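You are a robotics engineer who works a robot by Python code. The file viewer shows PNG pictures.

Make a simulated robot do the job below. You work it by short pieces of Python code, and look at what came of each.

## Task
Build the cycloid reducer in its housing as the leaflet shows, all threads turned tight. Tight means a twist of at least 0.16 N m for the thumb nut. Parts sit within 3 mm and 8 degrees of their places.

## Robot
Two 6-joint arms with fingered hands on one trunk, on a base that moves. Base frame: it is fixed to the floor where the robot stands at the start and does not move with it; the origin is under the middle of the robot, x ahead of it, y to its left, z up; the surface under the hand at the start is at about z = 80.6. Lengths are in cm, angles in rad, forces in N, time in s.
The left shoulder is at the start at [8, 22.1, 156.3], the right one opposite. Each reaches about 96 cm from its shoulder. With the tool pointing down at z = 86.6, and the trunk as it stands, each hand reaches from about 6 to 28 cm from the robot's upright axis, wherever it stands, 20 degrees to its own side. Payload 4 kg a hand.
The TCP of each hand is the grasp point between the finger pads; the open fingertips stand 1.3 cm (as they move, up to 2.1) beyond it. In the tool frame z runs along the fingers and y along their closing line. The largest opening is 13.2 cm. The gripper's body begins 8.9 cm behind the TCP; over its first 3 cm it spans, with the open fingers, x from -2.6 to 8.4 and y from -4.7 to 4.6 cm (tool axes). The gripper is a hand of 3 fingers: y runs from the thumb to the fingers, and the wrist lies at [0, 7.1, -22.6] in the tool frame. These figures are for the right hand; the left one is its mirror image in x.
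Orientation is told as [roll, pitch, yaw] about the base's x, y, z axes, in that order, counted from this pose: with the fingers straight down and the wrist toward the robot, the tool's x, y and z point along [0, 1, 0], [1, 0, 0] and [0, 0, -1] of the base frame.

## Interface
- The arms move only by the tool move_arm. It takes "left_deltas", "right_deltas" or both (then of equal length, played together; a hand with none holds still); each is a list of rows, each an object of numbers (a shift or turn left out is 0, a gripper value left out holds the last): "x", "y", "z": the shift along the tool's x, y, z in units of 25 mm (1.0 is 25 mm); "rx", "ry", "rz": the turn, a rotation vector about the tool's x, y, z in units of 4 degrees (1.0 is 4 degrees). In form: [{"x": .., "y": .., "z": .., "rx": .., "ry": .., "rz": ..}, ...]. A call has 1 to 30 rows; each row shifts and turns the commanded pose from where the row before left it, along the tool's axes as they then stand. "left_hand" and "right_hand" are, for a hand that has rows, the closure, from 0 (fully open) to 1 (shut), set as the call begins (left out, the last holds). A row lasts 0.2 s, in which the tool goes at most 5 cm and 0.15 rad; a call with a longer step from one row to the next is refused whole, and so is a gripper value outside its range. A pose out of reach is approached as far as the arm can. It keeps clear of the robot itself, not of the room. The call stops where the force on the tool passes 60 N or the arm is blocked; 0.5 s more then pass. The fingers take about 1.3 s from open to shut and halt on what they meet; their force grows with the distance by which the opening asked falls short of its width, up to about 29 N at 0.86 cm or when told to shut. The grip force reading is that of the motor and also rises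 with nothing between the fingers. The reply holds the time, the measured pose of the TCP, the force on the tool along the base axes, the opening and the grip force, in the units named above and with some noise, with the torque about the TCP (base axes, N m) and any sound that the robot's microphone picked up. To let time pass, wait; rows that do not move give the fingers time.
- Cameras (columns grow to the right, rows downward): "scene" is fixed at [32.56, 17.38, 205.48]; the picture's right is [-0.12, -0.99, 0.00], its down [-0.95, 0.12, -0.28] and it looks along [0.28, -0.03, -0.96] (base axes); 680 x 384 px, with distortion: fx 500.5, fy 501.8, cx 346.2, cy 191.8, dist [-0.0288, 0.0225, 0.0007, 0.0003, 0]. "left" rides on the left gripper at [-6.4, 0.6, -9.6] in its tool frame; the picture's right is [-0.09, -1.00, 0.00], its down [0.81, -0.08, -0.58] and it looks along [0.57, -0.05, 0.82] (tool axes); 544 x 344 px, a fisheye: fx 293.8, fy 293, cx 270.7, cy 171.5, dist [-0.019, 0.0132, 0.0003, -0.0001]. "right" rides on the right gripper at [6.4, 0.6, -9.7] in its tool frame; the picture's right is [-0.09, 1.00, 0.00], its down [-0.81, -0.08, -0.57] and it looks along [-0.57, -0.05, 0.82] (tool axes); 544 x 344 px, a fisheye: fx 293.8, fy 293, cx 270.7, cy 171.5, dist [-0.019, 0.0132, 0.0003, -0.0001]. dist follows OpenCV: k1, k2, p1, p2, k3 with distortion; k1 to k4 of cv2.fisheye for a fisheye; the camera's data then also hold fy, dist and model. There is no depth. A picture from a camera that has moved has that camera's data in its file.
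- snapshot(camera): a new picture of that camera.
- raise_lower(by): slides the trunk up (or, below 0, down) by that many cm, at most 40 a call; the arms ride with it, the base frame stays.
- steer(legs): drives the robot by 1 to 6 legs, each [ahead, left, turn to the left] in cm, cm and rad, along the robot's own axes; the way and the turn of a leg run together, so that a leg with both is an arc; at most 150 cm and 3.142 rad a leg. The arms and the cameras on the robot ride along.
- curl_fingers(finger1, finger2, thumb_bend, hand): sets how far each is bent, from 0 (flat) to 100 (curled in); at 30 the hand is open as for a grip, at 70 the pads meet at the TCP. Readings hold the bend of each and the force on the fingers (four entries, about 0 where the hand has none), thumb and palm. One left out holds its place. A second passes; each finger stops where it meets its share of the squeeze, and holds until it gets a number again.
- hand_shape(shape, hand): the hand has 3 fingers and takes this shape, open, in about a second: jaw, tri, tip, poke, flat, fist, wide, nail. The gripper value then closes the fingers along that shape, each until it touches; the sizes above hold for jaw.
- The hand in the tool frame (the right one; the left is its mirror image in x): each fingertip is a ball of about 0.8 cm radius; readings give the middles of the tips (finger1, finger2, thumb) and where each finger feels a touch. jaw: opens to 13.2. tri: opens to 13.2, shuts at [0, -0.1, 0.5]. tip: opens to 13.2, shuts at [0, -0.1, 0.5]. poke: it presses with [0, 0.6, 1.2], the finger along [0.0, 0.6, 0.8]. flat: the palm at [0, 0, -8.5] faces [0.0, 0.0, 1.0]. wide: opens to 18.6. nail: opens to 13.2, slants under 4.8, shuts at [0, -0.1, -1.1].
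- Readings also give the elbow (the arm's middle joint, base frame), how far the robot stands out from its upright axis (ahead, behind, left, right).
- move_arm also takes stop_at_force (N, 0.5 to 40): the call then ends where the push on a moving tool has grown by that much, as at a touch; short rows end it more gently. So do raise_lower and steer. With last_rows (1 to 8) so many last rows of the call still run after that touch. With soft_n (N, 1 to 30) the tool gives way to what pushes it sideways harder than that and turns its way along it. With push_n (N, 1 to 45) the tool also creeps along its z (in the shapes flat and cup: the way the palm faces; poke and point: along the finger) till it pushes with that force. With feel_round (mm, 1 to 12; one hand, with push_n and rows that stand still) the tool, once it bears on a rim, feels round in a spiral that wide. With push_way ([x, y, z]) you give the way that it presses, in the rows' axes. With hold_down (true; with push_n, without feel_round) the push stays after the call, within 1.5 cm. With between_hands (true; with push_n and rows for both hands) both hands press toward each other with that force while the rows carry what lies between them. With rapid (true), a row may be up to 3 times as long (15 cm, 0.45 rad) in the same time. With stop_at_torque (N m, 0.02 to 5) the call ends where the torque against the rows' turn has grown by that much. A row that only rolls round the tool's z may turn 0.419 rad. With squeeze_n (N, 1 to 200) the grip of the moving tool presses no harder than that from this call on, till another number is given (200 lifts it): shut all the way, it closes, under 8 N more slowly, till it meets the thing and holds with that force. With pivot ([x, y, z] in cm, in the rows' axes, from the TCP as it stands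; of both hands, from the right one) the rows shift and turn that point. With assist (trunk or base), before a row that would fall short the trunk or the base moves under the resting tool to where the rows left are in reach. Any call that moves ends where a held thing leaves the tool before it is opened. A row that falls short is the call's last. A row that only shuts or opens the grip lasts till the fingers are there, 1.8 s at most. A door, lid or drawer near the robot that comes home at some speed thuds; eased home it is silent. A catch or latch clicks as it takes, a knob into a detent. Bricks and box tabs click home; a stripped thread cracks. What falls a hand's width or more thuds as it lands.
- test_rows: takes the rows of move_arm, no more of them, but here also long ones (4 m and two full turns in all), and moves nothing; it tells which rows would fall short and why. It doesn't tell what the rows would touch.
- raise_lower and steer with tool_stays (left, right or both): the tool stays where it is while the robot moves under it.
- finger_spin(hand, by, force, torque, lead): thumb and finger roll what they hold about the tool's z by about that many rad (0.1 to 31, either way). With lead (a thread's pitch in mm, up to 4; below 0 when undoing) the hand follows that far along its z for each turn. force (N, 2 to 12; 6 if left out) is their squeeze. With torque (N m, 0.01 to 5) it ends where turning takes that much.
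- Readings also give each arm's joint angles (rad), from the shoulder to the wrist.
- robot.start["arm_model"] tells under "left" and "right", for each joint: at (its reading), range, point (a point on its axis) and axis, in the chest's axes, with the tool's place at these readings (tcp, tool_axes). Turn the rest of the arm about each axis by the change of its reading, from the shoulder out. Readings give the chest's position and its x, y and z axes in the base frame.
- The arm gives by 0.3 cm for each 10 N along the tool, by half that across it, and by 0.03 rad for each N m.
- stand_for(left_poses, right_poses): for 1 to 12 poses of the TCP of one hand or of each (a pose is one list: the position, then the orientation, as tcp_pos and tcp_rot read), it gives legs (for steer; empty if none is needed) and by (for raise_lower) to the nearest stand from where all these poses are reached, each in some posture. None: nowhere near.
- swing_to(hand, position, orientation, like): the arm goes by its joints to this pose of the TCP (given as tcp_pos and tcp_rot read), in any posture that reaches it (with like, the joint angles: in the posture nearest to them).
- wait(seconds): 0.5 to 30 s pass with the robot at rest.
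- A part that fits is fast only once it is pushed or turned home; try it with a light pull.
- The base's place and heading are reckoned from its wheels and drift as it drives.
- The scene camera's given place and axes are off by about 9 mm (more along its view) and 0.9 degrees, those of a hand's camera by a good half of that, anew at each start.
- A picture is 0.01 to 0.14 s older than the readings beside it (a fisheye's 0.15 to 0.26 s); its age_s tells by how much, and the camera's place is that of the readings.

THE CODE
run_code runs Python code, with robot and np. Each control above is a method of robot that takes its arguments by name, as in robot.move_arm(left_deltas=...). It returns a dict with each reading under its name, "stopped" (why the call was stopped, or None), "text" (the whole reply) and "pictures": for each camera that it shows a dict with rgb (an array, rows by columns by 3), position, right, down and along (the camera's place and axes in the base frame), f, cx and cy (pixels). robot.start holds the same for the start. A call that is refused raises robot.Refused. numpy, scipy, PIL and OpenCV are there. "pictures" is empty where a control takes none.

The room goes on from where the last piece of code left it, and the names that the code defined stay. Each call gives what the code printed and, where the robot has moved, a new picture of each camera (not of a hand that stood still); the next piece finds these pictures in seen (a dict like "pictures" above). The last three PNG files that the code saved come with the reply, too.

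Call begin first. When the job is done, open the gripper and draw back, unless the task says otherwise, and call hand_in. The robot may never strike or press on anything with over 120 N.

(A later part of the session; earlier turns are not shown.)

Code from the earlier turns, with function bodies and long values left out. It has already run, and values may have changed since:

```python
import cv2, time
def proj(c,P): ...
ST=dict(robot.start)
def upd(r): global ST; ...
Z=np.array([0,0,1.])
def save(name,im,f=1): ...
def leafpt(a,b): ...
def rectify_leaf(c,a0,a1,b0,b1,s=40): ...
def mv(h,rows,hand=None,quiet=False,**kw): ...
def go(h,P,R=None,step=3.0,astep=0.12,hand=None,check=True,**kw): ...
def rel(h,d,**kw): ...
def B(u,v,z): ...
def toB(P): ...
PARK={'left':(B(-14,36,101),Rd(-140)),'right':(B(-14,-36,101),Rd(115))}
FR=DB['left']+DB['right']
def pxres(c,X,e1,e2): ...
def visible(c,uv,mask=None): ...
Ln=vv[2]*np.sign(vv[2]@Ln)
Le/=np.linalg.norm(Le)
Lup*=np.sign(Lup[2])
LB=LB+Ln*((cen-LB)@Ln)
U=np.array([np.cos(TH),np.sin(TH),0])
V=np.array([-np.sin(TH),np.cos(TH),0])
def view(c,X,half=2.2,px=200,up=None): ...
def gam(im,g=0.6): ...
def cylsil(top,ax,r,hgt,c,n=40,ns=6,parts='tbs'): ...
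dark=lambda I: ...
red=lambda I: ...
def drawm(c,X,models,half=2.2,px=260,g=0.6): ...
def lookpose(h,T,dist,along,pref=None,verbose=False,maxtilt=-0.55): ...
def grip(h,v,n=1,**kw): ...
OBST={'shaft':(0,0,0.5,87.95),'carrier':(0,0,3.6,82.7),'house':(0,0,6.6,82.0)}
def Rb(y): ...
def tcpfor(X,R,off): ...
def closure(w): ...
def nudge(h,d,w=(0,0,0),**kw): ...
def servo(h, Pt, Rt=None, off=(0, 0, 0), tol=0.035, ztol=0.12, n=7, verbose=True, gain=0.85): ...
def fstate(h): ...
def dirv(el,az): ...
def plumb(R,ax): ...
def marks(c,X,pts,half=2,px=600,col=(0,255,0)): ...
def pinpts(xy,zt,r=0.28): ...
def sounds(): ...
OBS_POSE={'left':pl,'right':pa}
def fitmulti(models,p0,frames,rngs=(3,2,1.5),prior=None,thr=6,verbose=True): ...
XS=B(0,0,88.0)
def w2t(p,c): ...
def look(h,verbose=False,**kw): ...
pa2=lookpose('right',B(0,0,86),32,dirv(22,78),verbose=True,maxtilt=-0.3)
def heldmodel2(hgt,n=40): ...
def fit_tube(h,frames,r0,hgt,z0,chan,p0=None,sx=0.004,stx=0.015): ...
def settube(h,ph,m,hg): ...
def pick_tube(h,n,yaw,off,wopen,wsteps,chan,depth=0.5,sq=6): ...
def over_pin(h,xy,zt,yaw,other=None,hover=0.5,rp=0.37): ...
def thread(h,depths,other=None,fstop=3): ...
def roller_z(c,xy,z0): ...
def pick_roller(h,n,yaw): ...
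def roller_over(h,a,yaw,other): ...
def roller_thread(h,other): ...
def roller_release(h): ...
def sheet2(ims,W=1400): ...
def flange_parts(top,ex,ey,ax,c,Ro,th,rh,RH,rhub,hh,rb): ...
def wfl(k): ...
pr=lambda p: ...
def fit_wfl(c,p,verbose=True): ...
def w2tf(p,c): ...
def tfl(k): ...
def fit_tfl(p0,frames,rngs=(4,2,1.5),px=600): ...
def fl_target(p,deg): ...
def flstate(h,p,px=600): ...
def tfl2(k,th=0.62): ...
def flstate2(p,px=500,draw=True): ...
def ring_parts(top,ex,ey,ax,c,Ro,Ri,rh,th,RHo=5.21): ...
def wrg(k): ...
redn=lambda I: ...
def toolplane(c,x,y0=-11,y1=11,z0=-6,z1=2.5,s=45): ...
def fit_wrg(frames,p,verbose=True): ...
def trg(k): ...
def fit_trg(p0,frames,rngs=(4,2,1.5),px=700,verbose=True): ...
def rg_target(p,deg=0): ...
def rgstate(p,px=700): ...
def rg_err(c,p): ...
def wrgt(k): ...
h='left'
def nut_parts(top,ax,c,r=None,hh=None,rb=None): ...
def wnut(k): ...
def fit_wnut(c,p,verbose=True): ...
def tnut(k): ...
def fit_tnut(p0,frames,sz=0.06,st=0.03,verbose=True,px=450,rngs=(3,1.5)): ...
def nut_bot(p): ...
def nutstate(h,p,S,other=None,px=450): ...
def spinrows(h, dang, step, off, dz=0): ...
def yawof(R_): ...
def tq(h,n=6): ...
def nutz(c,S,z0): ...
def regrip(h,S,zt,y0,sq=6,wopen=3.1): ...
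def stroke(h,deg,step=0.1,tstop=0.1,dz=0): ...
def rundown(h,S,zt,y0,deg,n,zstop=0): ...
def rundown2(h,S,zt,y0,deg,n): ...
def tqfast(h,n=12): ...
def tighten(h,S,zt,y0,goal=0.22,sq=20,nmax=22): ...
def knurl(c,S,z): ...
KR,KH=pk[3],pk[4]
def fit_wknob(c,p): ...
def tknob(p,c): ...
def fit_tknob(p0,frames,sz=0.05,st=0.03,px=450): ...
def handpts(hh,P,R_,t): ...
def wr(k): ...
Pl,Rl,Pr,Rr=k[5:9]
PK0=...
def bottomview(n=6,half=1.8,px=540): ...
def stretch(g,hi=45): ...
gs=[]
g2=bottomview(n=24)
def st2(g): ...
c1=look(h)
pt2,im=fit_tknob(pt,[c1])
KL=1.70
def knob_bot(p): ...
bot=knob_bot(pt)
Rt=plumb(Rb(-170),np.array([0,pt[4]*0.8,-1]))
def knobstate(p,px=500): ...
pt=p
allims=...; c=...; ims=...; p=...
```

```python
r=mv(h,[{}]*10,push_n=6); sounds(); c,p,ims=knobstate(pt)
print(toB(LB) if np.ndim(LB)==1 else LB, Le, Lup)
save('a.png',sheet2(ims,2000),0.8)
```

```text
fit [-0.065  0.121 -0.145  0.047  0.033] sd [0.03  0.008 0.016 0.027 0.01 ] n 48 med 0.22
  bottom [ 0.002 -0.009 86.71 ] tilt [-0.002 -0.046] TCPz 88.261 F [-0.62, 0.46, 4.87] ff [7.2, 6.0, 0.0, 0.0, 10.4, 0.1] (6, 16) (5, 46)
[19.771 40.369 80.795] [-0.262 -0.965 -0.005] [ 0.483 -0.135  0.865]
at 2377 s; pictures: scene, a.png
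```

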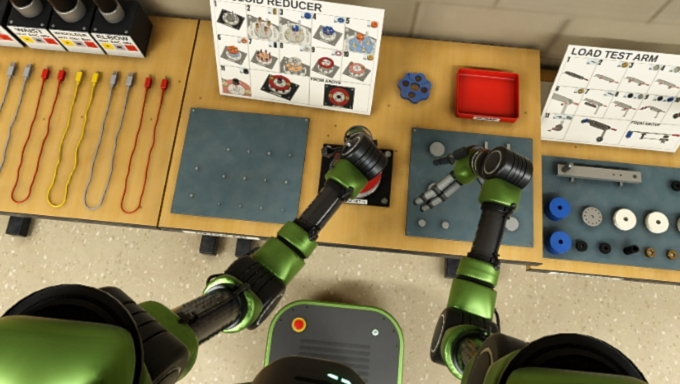

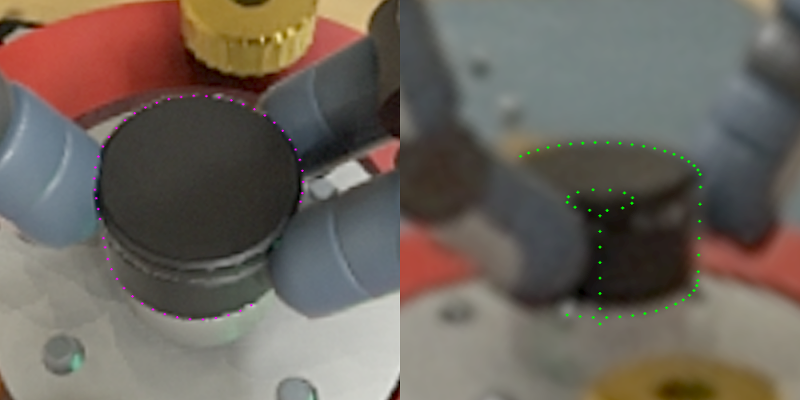

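```python
for i in range(4):
    r=rel(h,[0,0,0.1],step=0.05,stop_at_force=8); sounds(); c=look(h); print(c['TP'][2].round(3),ST[h+'_mean force'],r['stopped'])
    if ST[h+'_mean force'][2]<-2: break
r=rel(h,[0,0,-0.45],step=0.05,stop_at_force=3); sounds()
r=mv(h,[{}]*8,push_n=4); sounds(); c,p,ims=knobstate(pt)
def leafscore(c,a,b):
    X_=leafpt(a,b); uv=proj(c,np.array([X_,leafpt(a+4,b),leafpt(a-4,b),leafpt(a,b+4),leafpt(a,b-4)]))
    if (X_-c['position'])@c['along']<=0 or not visible(c,uv): return 0
    return np.linalg.svd(pxres(c,X_,Le,Lup)[1])[1][1]
o=[]
for a,b in ((8,5),(21,5),(34,5)):
    kk=max(FR,key=lambda c:leafscore(c,a,b)); print(leafscore(kk,a,b)); o.append(rectify_leaf(kk,a-7.5,a+7.5,0,11,s=44))
save('a.png',np.hstack(o))
```

```text
88.255 [-0.21, -0.17, 3.93] None
88.27 [0.18, -0.08, 0.05] None
88.304 [-0.35, -0.07, -0.28] None
88.437 [0.14, 0.28, 0.02] None
  [mv] left stopped: stopped in row 7 (left hand): the force on the tool changed by as much as was asked; the commanded pose now lies on the row's line, as far along as the tool got off by [-0.083 -0.035  0.165] 0.0
fit [-0.139  0.111 -0.159 -0.016  0.033] sd [0.026 0.006 0.015 0.021 0.008] n 47 med 0.19
  bottom [ 0.044 -0.058 86.71 ] tilt [-0.013  0.015] TCPz 88.248 F [-0.47, 0.35, 4.08] ff [7.4, 5.0, 0.1, 0.1, 9.8, 0.1] (6, 16) (5, 46)
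4.922289146370213
4.439798098928907
7.60367013907268
at 2386 s; pictures: scene, a.png
```

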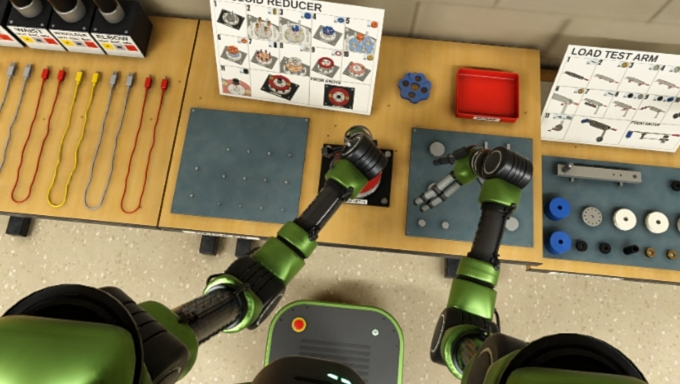

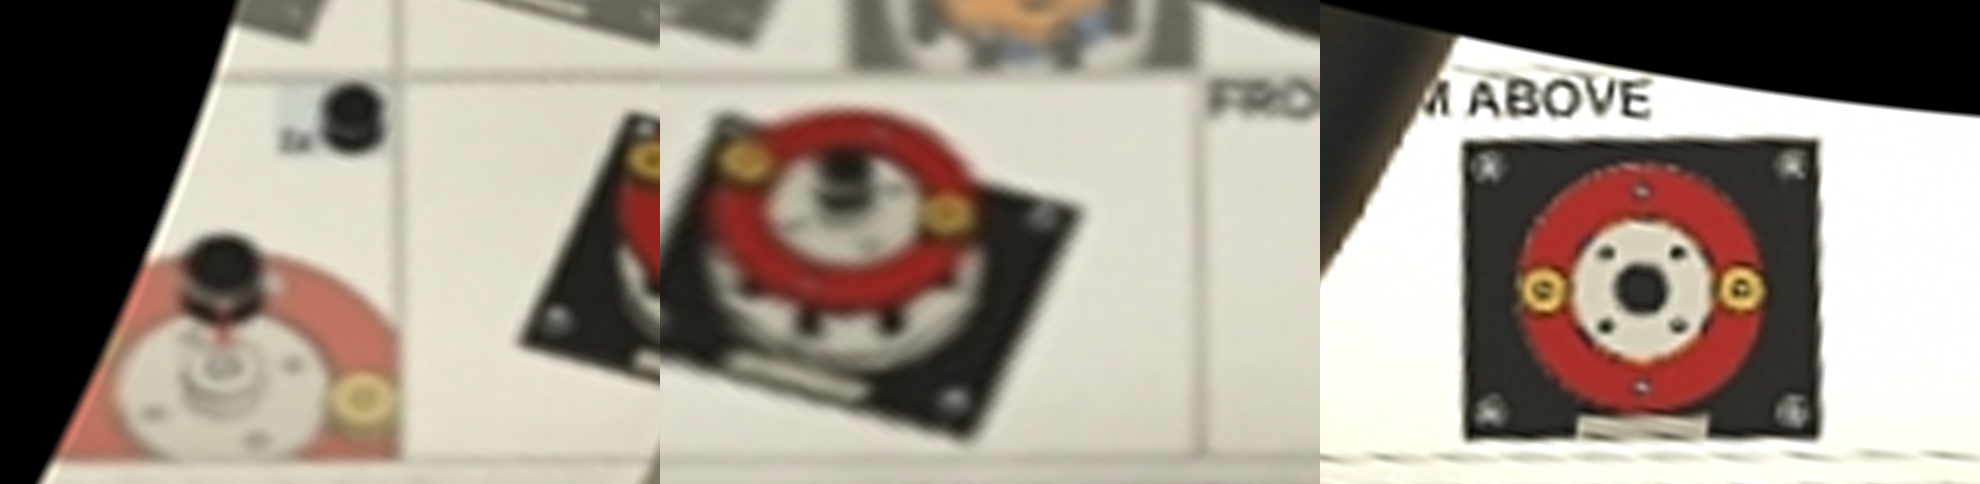

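```python
rel(h,[0,0,0.1],step=0.05)
grip(h,closure(2.6),n=2,squeeze_n=8); grip(h,closure(3.7),n=2); sounds(); fstate(h)
rel(h,[0,0,5.0],step=0.7); grip(h,0,n=4)
OBST['knob']=(0,0,1.5,88.45)
cT=look(h)
go(h,B(-4,16,94),Rb(-160)); go(h,*OBS_POSE['left']); cl=look(h)
go('right',pa2[0]+V*5-Z*1.0,pa2[1]); cr=look('right')
mk=lambda p,c:cylsil(B(*p[:3]),Z+p[3]*U+p[4]*V,KR,KH,c,n=48)
pKs=fitmulti([(mk,dark)],[0,0,88.42,0,0],[cT,cl,cr],prior=lambda p:p[3:]/0.1)
save('a.png',sheet2([gam(view(cT,B(0,0,86),7.5,640)[0]),gam(view(cl,B(0,0,85),7.5,640)[0]),gam(view(cr,B(0,0,85),7.5,640)[0]),drawm(cT,B(0,0,87),[mk(pKs,cT)],3,640),drawm(cl,B(0,0,87),[mk(pKs,cl)],3,640),drawm(cr,B(0,0,87),[mk(pKs,cr)],3,640)],1920))
```

```text
SOUND ['heard: snap']
  w 3.67 gf 0.0 ff [0.0, 0.1, 0.0, 0.0, 0.1, 0.1] tips [[-1.11, 2.6, 0.5], [1.25, 2.72, 0.51], [0.04, -2.78, 0.44]] F [0.21, 0.22, 0.43]
fit [ 0.004 -0.018 88.493 -0.004  0.006] sd [0.006 0.008 0.006 0.006 0.006] n 179 med 0.25
at 2399 s; pictures: scene, right, left, a.png
```

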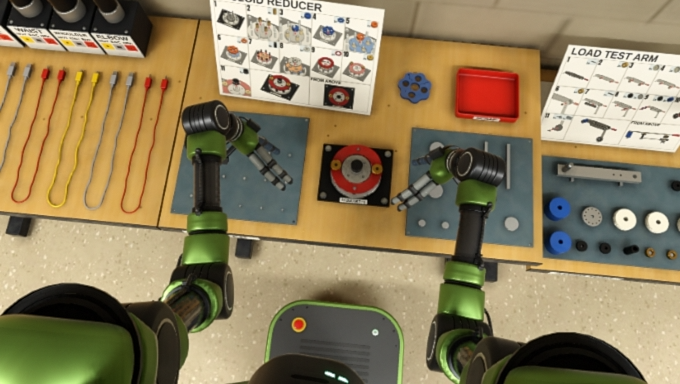

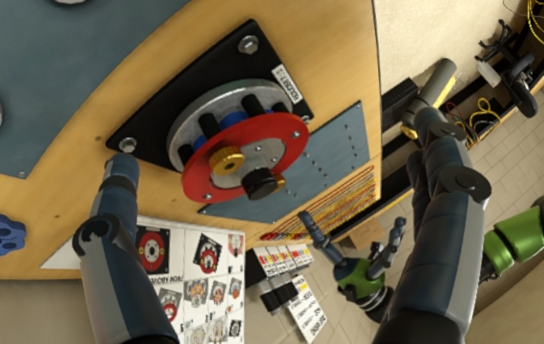

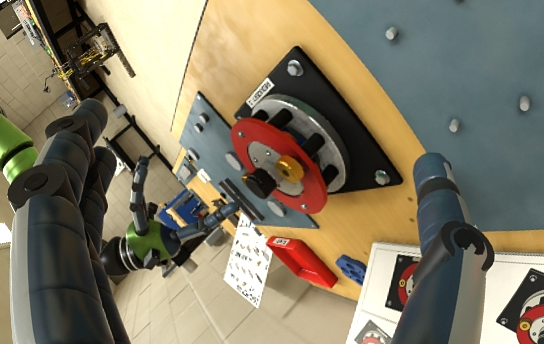

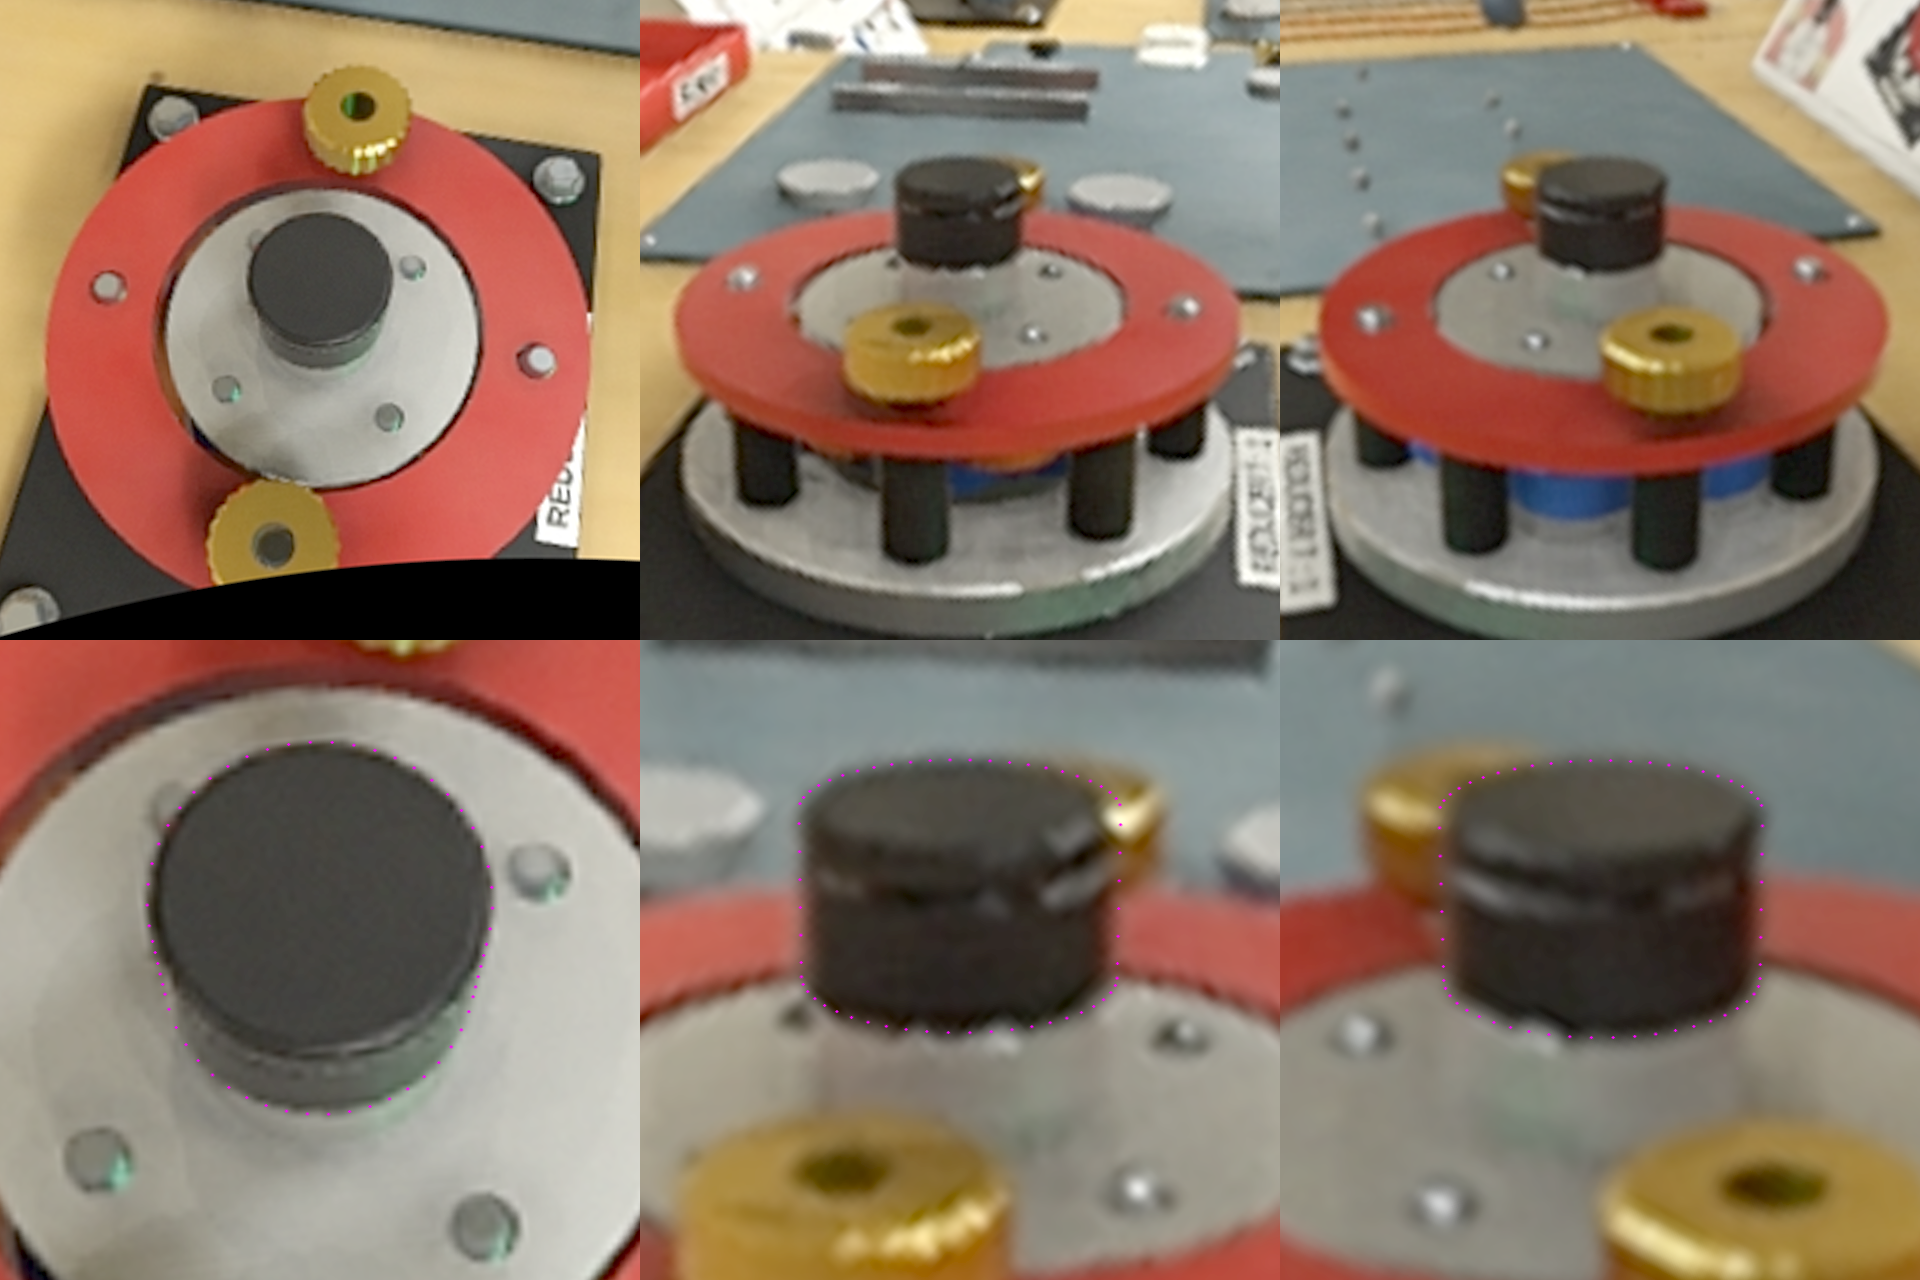

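```python
go('right',*pa2)
R=Rb(-170); oK=np.array([0,0.15,-0.15]); X=B(0,0,88.46)
go(h,B(-4,16,94),Rb(-160)); go(h,tcpfor(X+Z*4,R,oK),R,hand=closure(3.8))
c,e=servo(h,X+Z*2.0,R,oK,tol=0.07,ztol=0.2,n=4,verbose=False); print(e)
rel(h,X-c['TP']-c['TR']@oK,step=0.25,stop_at_force=2)
c,e=servo(h,X,R,oK,tol=0.05,ztol=0.1,n=5,verbose=False); print(e)
for w in (3.05,2.5,1.8): grip(h,closure(w),n=2,squeeze_n=10); sounds()
fstate(h); npl=0
for i in range(5):
    r=rel(h,[0,0,0.06],step=0.03,stop_at_force=4); sounds(); npl+=1; c=look(h); print(c['TP'][2].round(3),ST[h+'_mean force'],r['stopped'])
    if ST[h+'_mean force'][2]<-1.8: break
c,p,ims=knobstate(np.array([-0.05,0.14,-0.15,0,0.02]))
save('a.png',sheet2(ims,2000),0.8)
```

```text
[ 0.049 -0.01  -0.016]
[0.027 0.032 0.026]
  w 2.45 gf 9.6 ff [3.8, 3.8, 0.0, 0.0, 8.5, 0.0] tips [[-1.26, 1.84, 0.52], [1.14, 1.89, 0.48], [-0.01, -2.0, 0.26]] F [1.07, -0.32, 0.11]
88.316 [2.4, -1.06, -2.0] None
fit [ 0.026  0.103 -0.139  0.002  0.021] sd [0.021 0.007 0.018 0.017 0.009] n 47 med 0.26
  bottom [ 0.04  -0.03  86.756] tilt [-0.017 -0.005] TCPz 88.316 F [2.63, -1.03, -1.9] ff [3.2, 3.6, 0.1, 0.1, 9.5, 0.0] (6, 15) (6, 45)
at 2414 s; pictures: scene, right, left, a.png
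```

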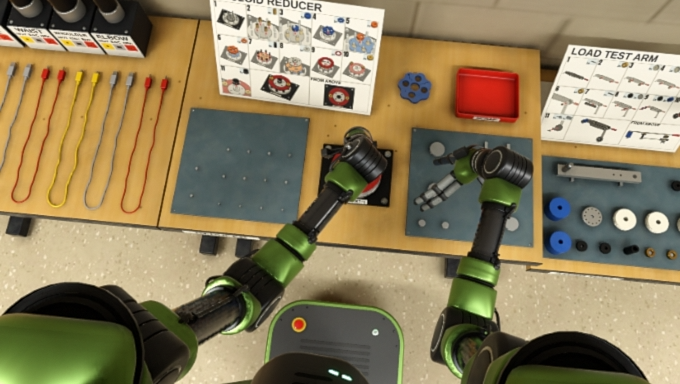

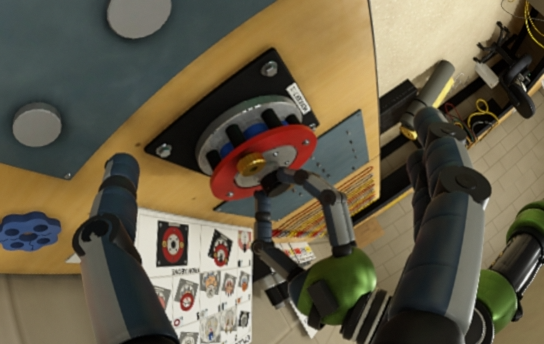

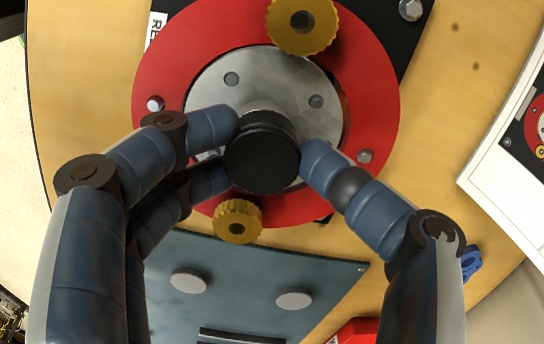

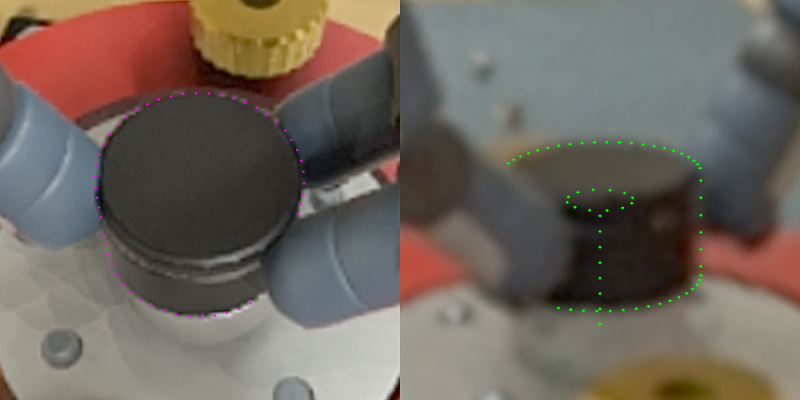

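```python
Fm=np.array(ST[h+'_mean force']); nudge(h,np.r_[Fm[:2]*0.025,0.02]); print(tqfast(h,4),look(h)['TP'][2])
Fm=np.array(ST[h+'_mean force'])
if Fm[2]>-1.8:
    rel(h,[0,0,0.06],step=0.03,stop_at_force=4); print(tqfast(h,4),look(h)['TP'][2])
r=mv(h,[{}]*6,push_n=2); sounds(); print(ST[h+'_mean force'])
grip(h,closure(2.6),n=2,squeeze_n=8); sounds(); grip(h,closure(3.7),n=2); sounds(); fstate(h)
rel(h,[0,0,5.0],step=0.7); sounds(); grip(h,0,n=4); sounds()
cT=look(h)
# close look at the leaflet's last panels
T11=leafpt(6,6); lp=None
for dd,el in ((24,40),(26,45),(28,50),(30,50)):
    lp=lookpose(h,T11,dd,dirv(el,0),maxtilt=-0.5)
    if lp: print(dd,el,toB(lp[0])); break
if lp:
    A_,ra=handpts(h,*lp,7.4); gap=(np.abs((A_-LB)@Ln)-ra).min(); print('gap to leaflet',gap)
    if gap>4:
        go(h,B(-2,18,96),Rb(-130)); go(h,*lp); cLf=look(h)
        save('a.png',rectify_leaf(cLf,0,22,0,20,s=55))
```

```text
[-0.012 -0.01   0.     2.593 -1.14  -1.92 ] 88.31745743396601
[ 0.    -0.013 -0.003  1.23  -1.243 -4.897] 88.37692721922413
[-0.32, -0.21, 2.19]
  w 3.82 gf 0.0 ff [0.1, 0.0, 0.1, 0.1, 0.0, 0.0] tips [[-1.2, 2.66, 0.53], [1.26, 2.72, 0.5], [0.01, -2.78, 0.42]] F [-0.08, -0.01, 0.12]
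24 40 [12.322 34.425 93.904]
gap to leaflet 10.10780402575
at 2432 s; pictures: scene, left, a.png
```

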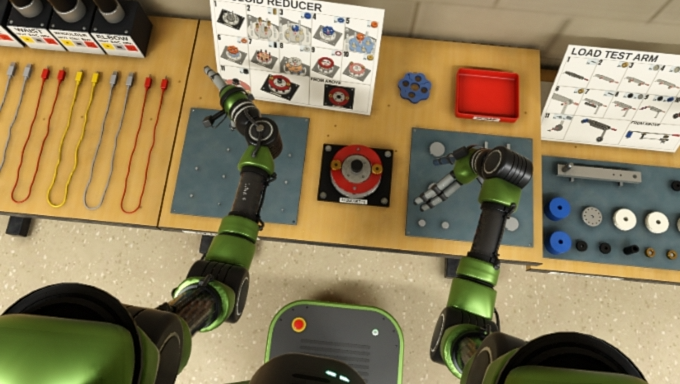

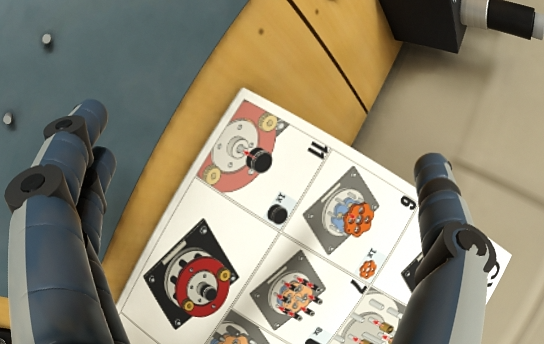

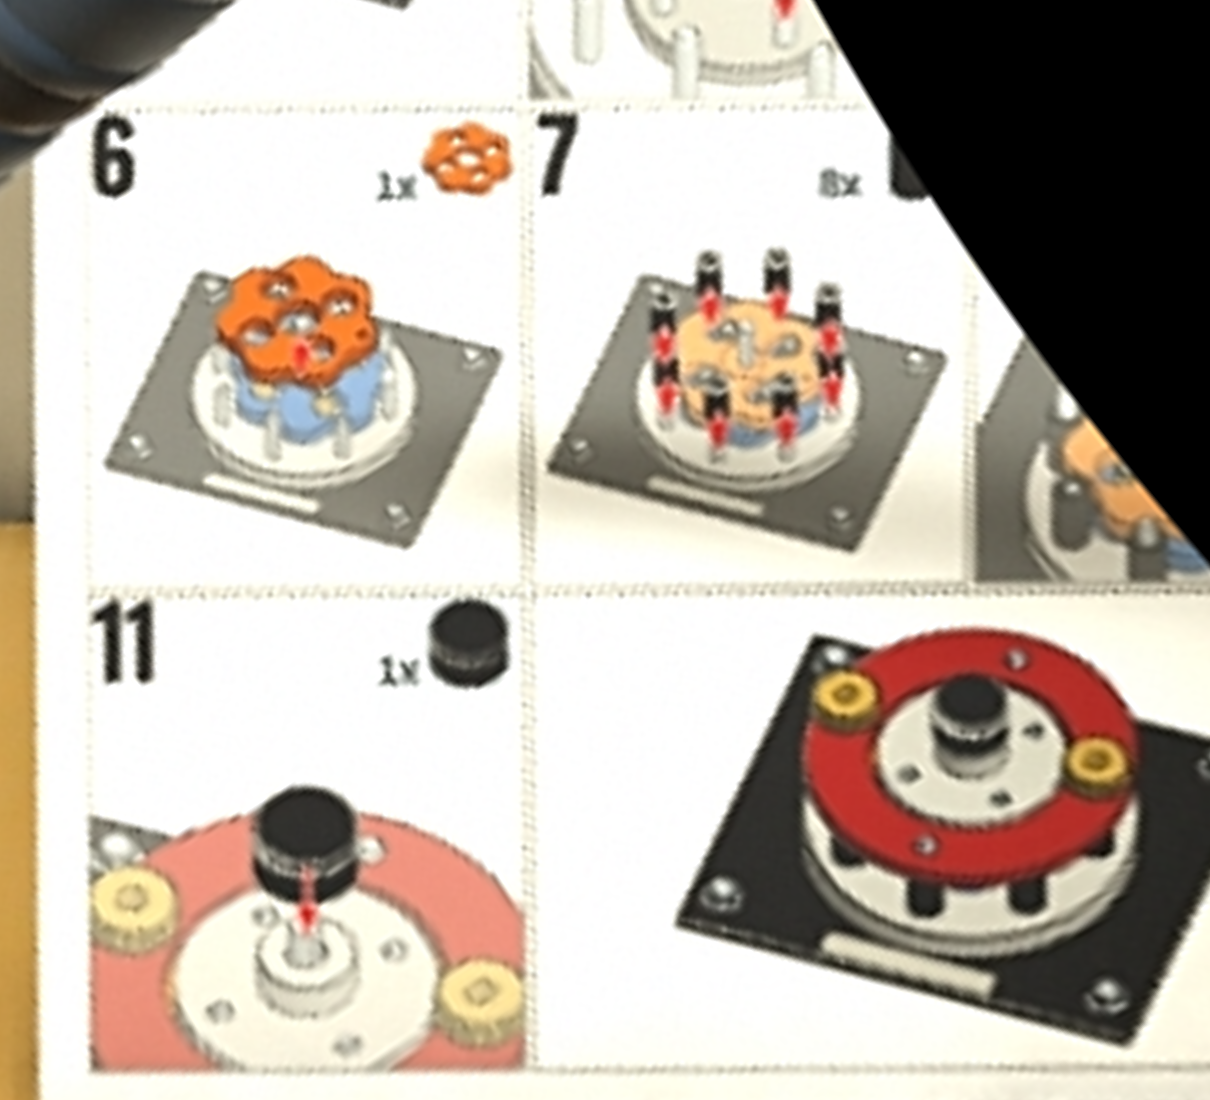

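```python
go(h,B(-2,18,96),Rb(-130))
print({k:toB(v[0]) for k,v in PARK.items()})
go(h,B(-4,16,94),Rb(-160)); go(h,*OBS_POSE['left']); cl=look(h); cr=look('right')
pKs=fitmulti([(mk,dark)],[0,0,88.45,0,0],[cT,cl,cr],prior=lambda p:p[3:]/0.1)
pRs=fitmulti([(wrgt('rim'),red)],[0,0,85.55,0,0,0],[cT,cl,cr],prior=lambda p:p[3:4]/0.01)
save('a.png',sheet2([gam(view(k,B(0,0,85.5),7.5,600)[0]) for k in (cT,cl,cr)],1800))
go('left',B(-10,28,102),Rb(-130),hand=0); go('right',B(-10,-28,102),Rb(130),hand=0)
upd(robot.wait(seconds=2)); sounds(); fstate('left'); fstate('right')
```

```text
{'left': array([-14.102,  36.301, 101.   ]), 'right': array([-14.63 , -35.697, 101.   ])}
fit [ 0.022 -0.016 88.489  0.007  0.012] sd [0.005 0.009 0.007 0.006 0.007] n 176 med 0.25
fit [ 0.065 -0.03  85.566  0.    -0.001  0.001] sd [0.004 0.006 0.004 0.003 0.001 0.001] n 244 med 0.23
  w 13.09 gf 0.0 ff [0.0, 0.0, 0.1, 0.0, 0.0, 0.0] tips [[-1.19, 7.36, 0.5], [1.15, 7.4, 0.56], [0.0, -7.51, 0.41]] F [-0.02, 0.01, 0.08]
  w 13.14 gf 0.1 ff [0.1, 0.0, 0.0, 0.0, 0.1, 0.0] tips [[1.23, 7.44, 0.45], [-1.2, 7.45, 0.45], [-0.09, -7.5, 0.4]] F [0.0, 0.01, 0.15]
at 2446 s; pictures: scene, right, left, a.png
```

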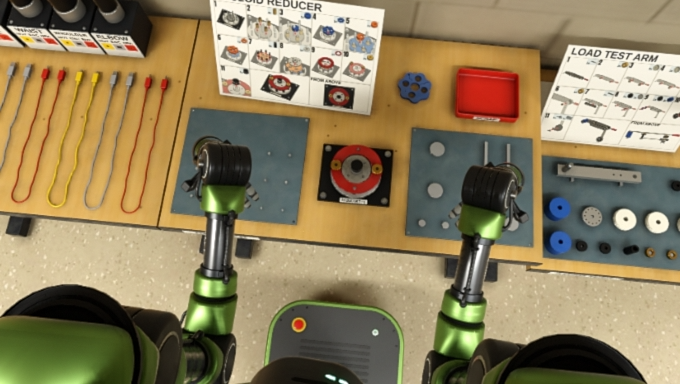

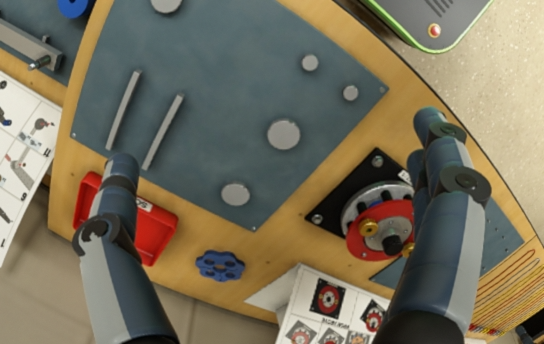

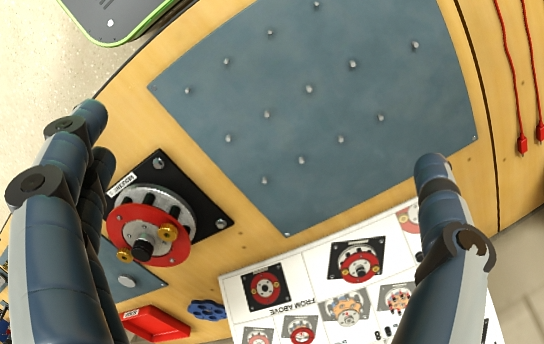

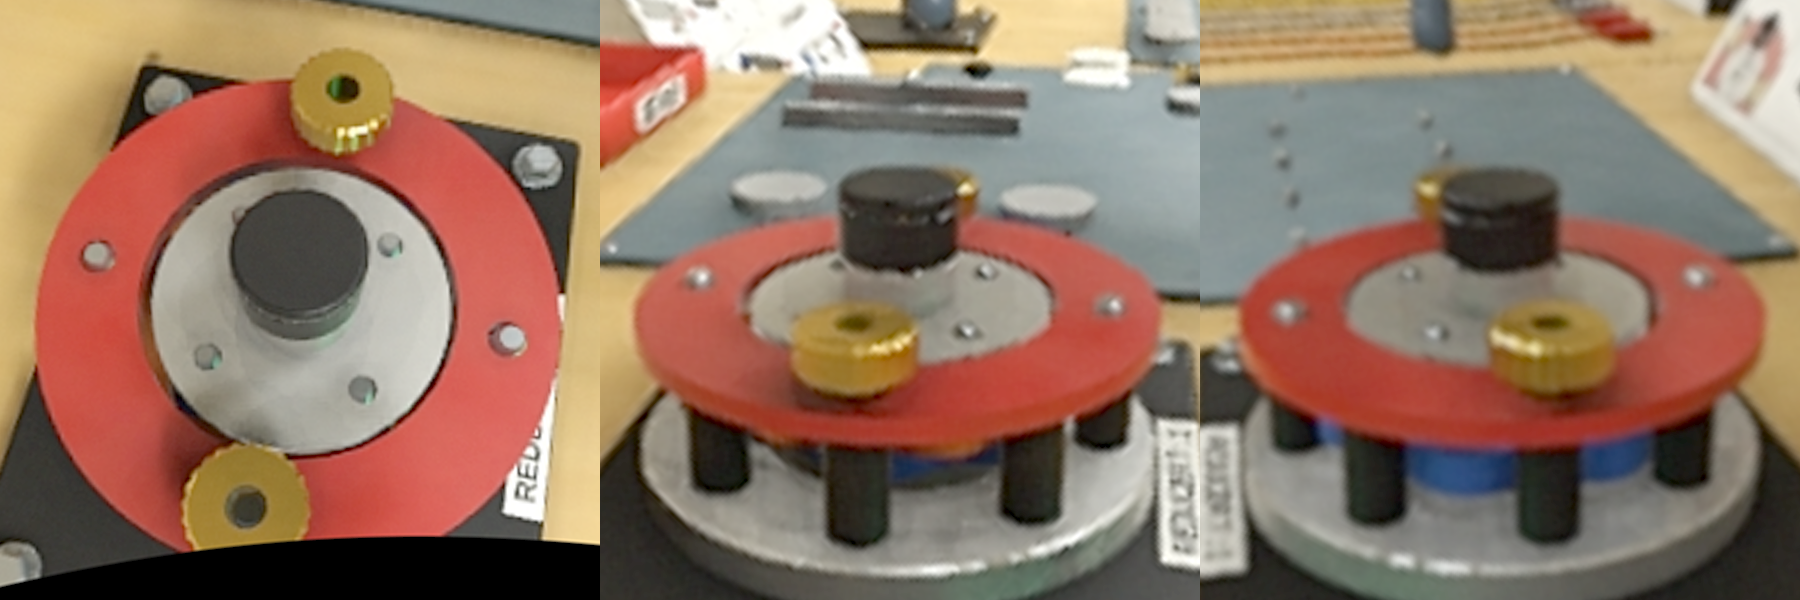

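Request:
hand_in()

```text
Handed in.
```

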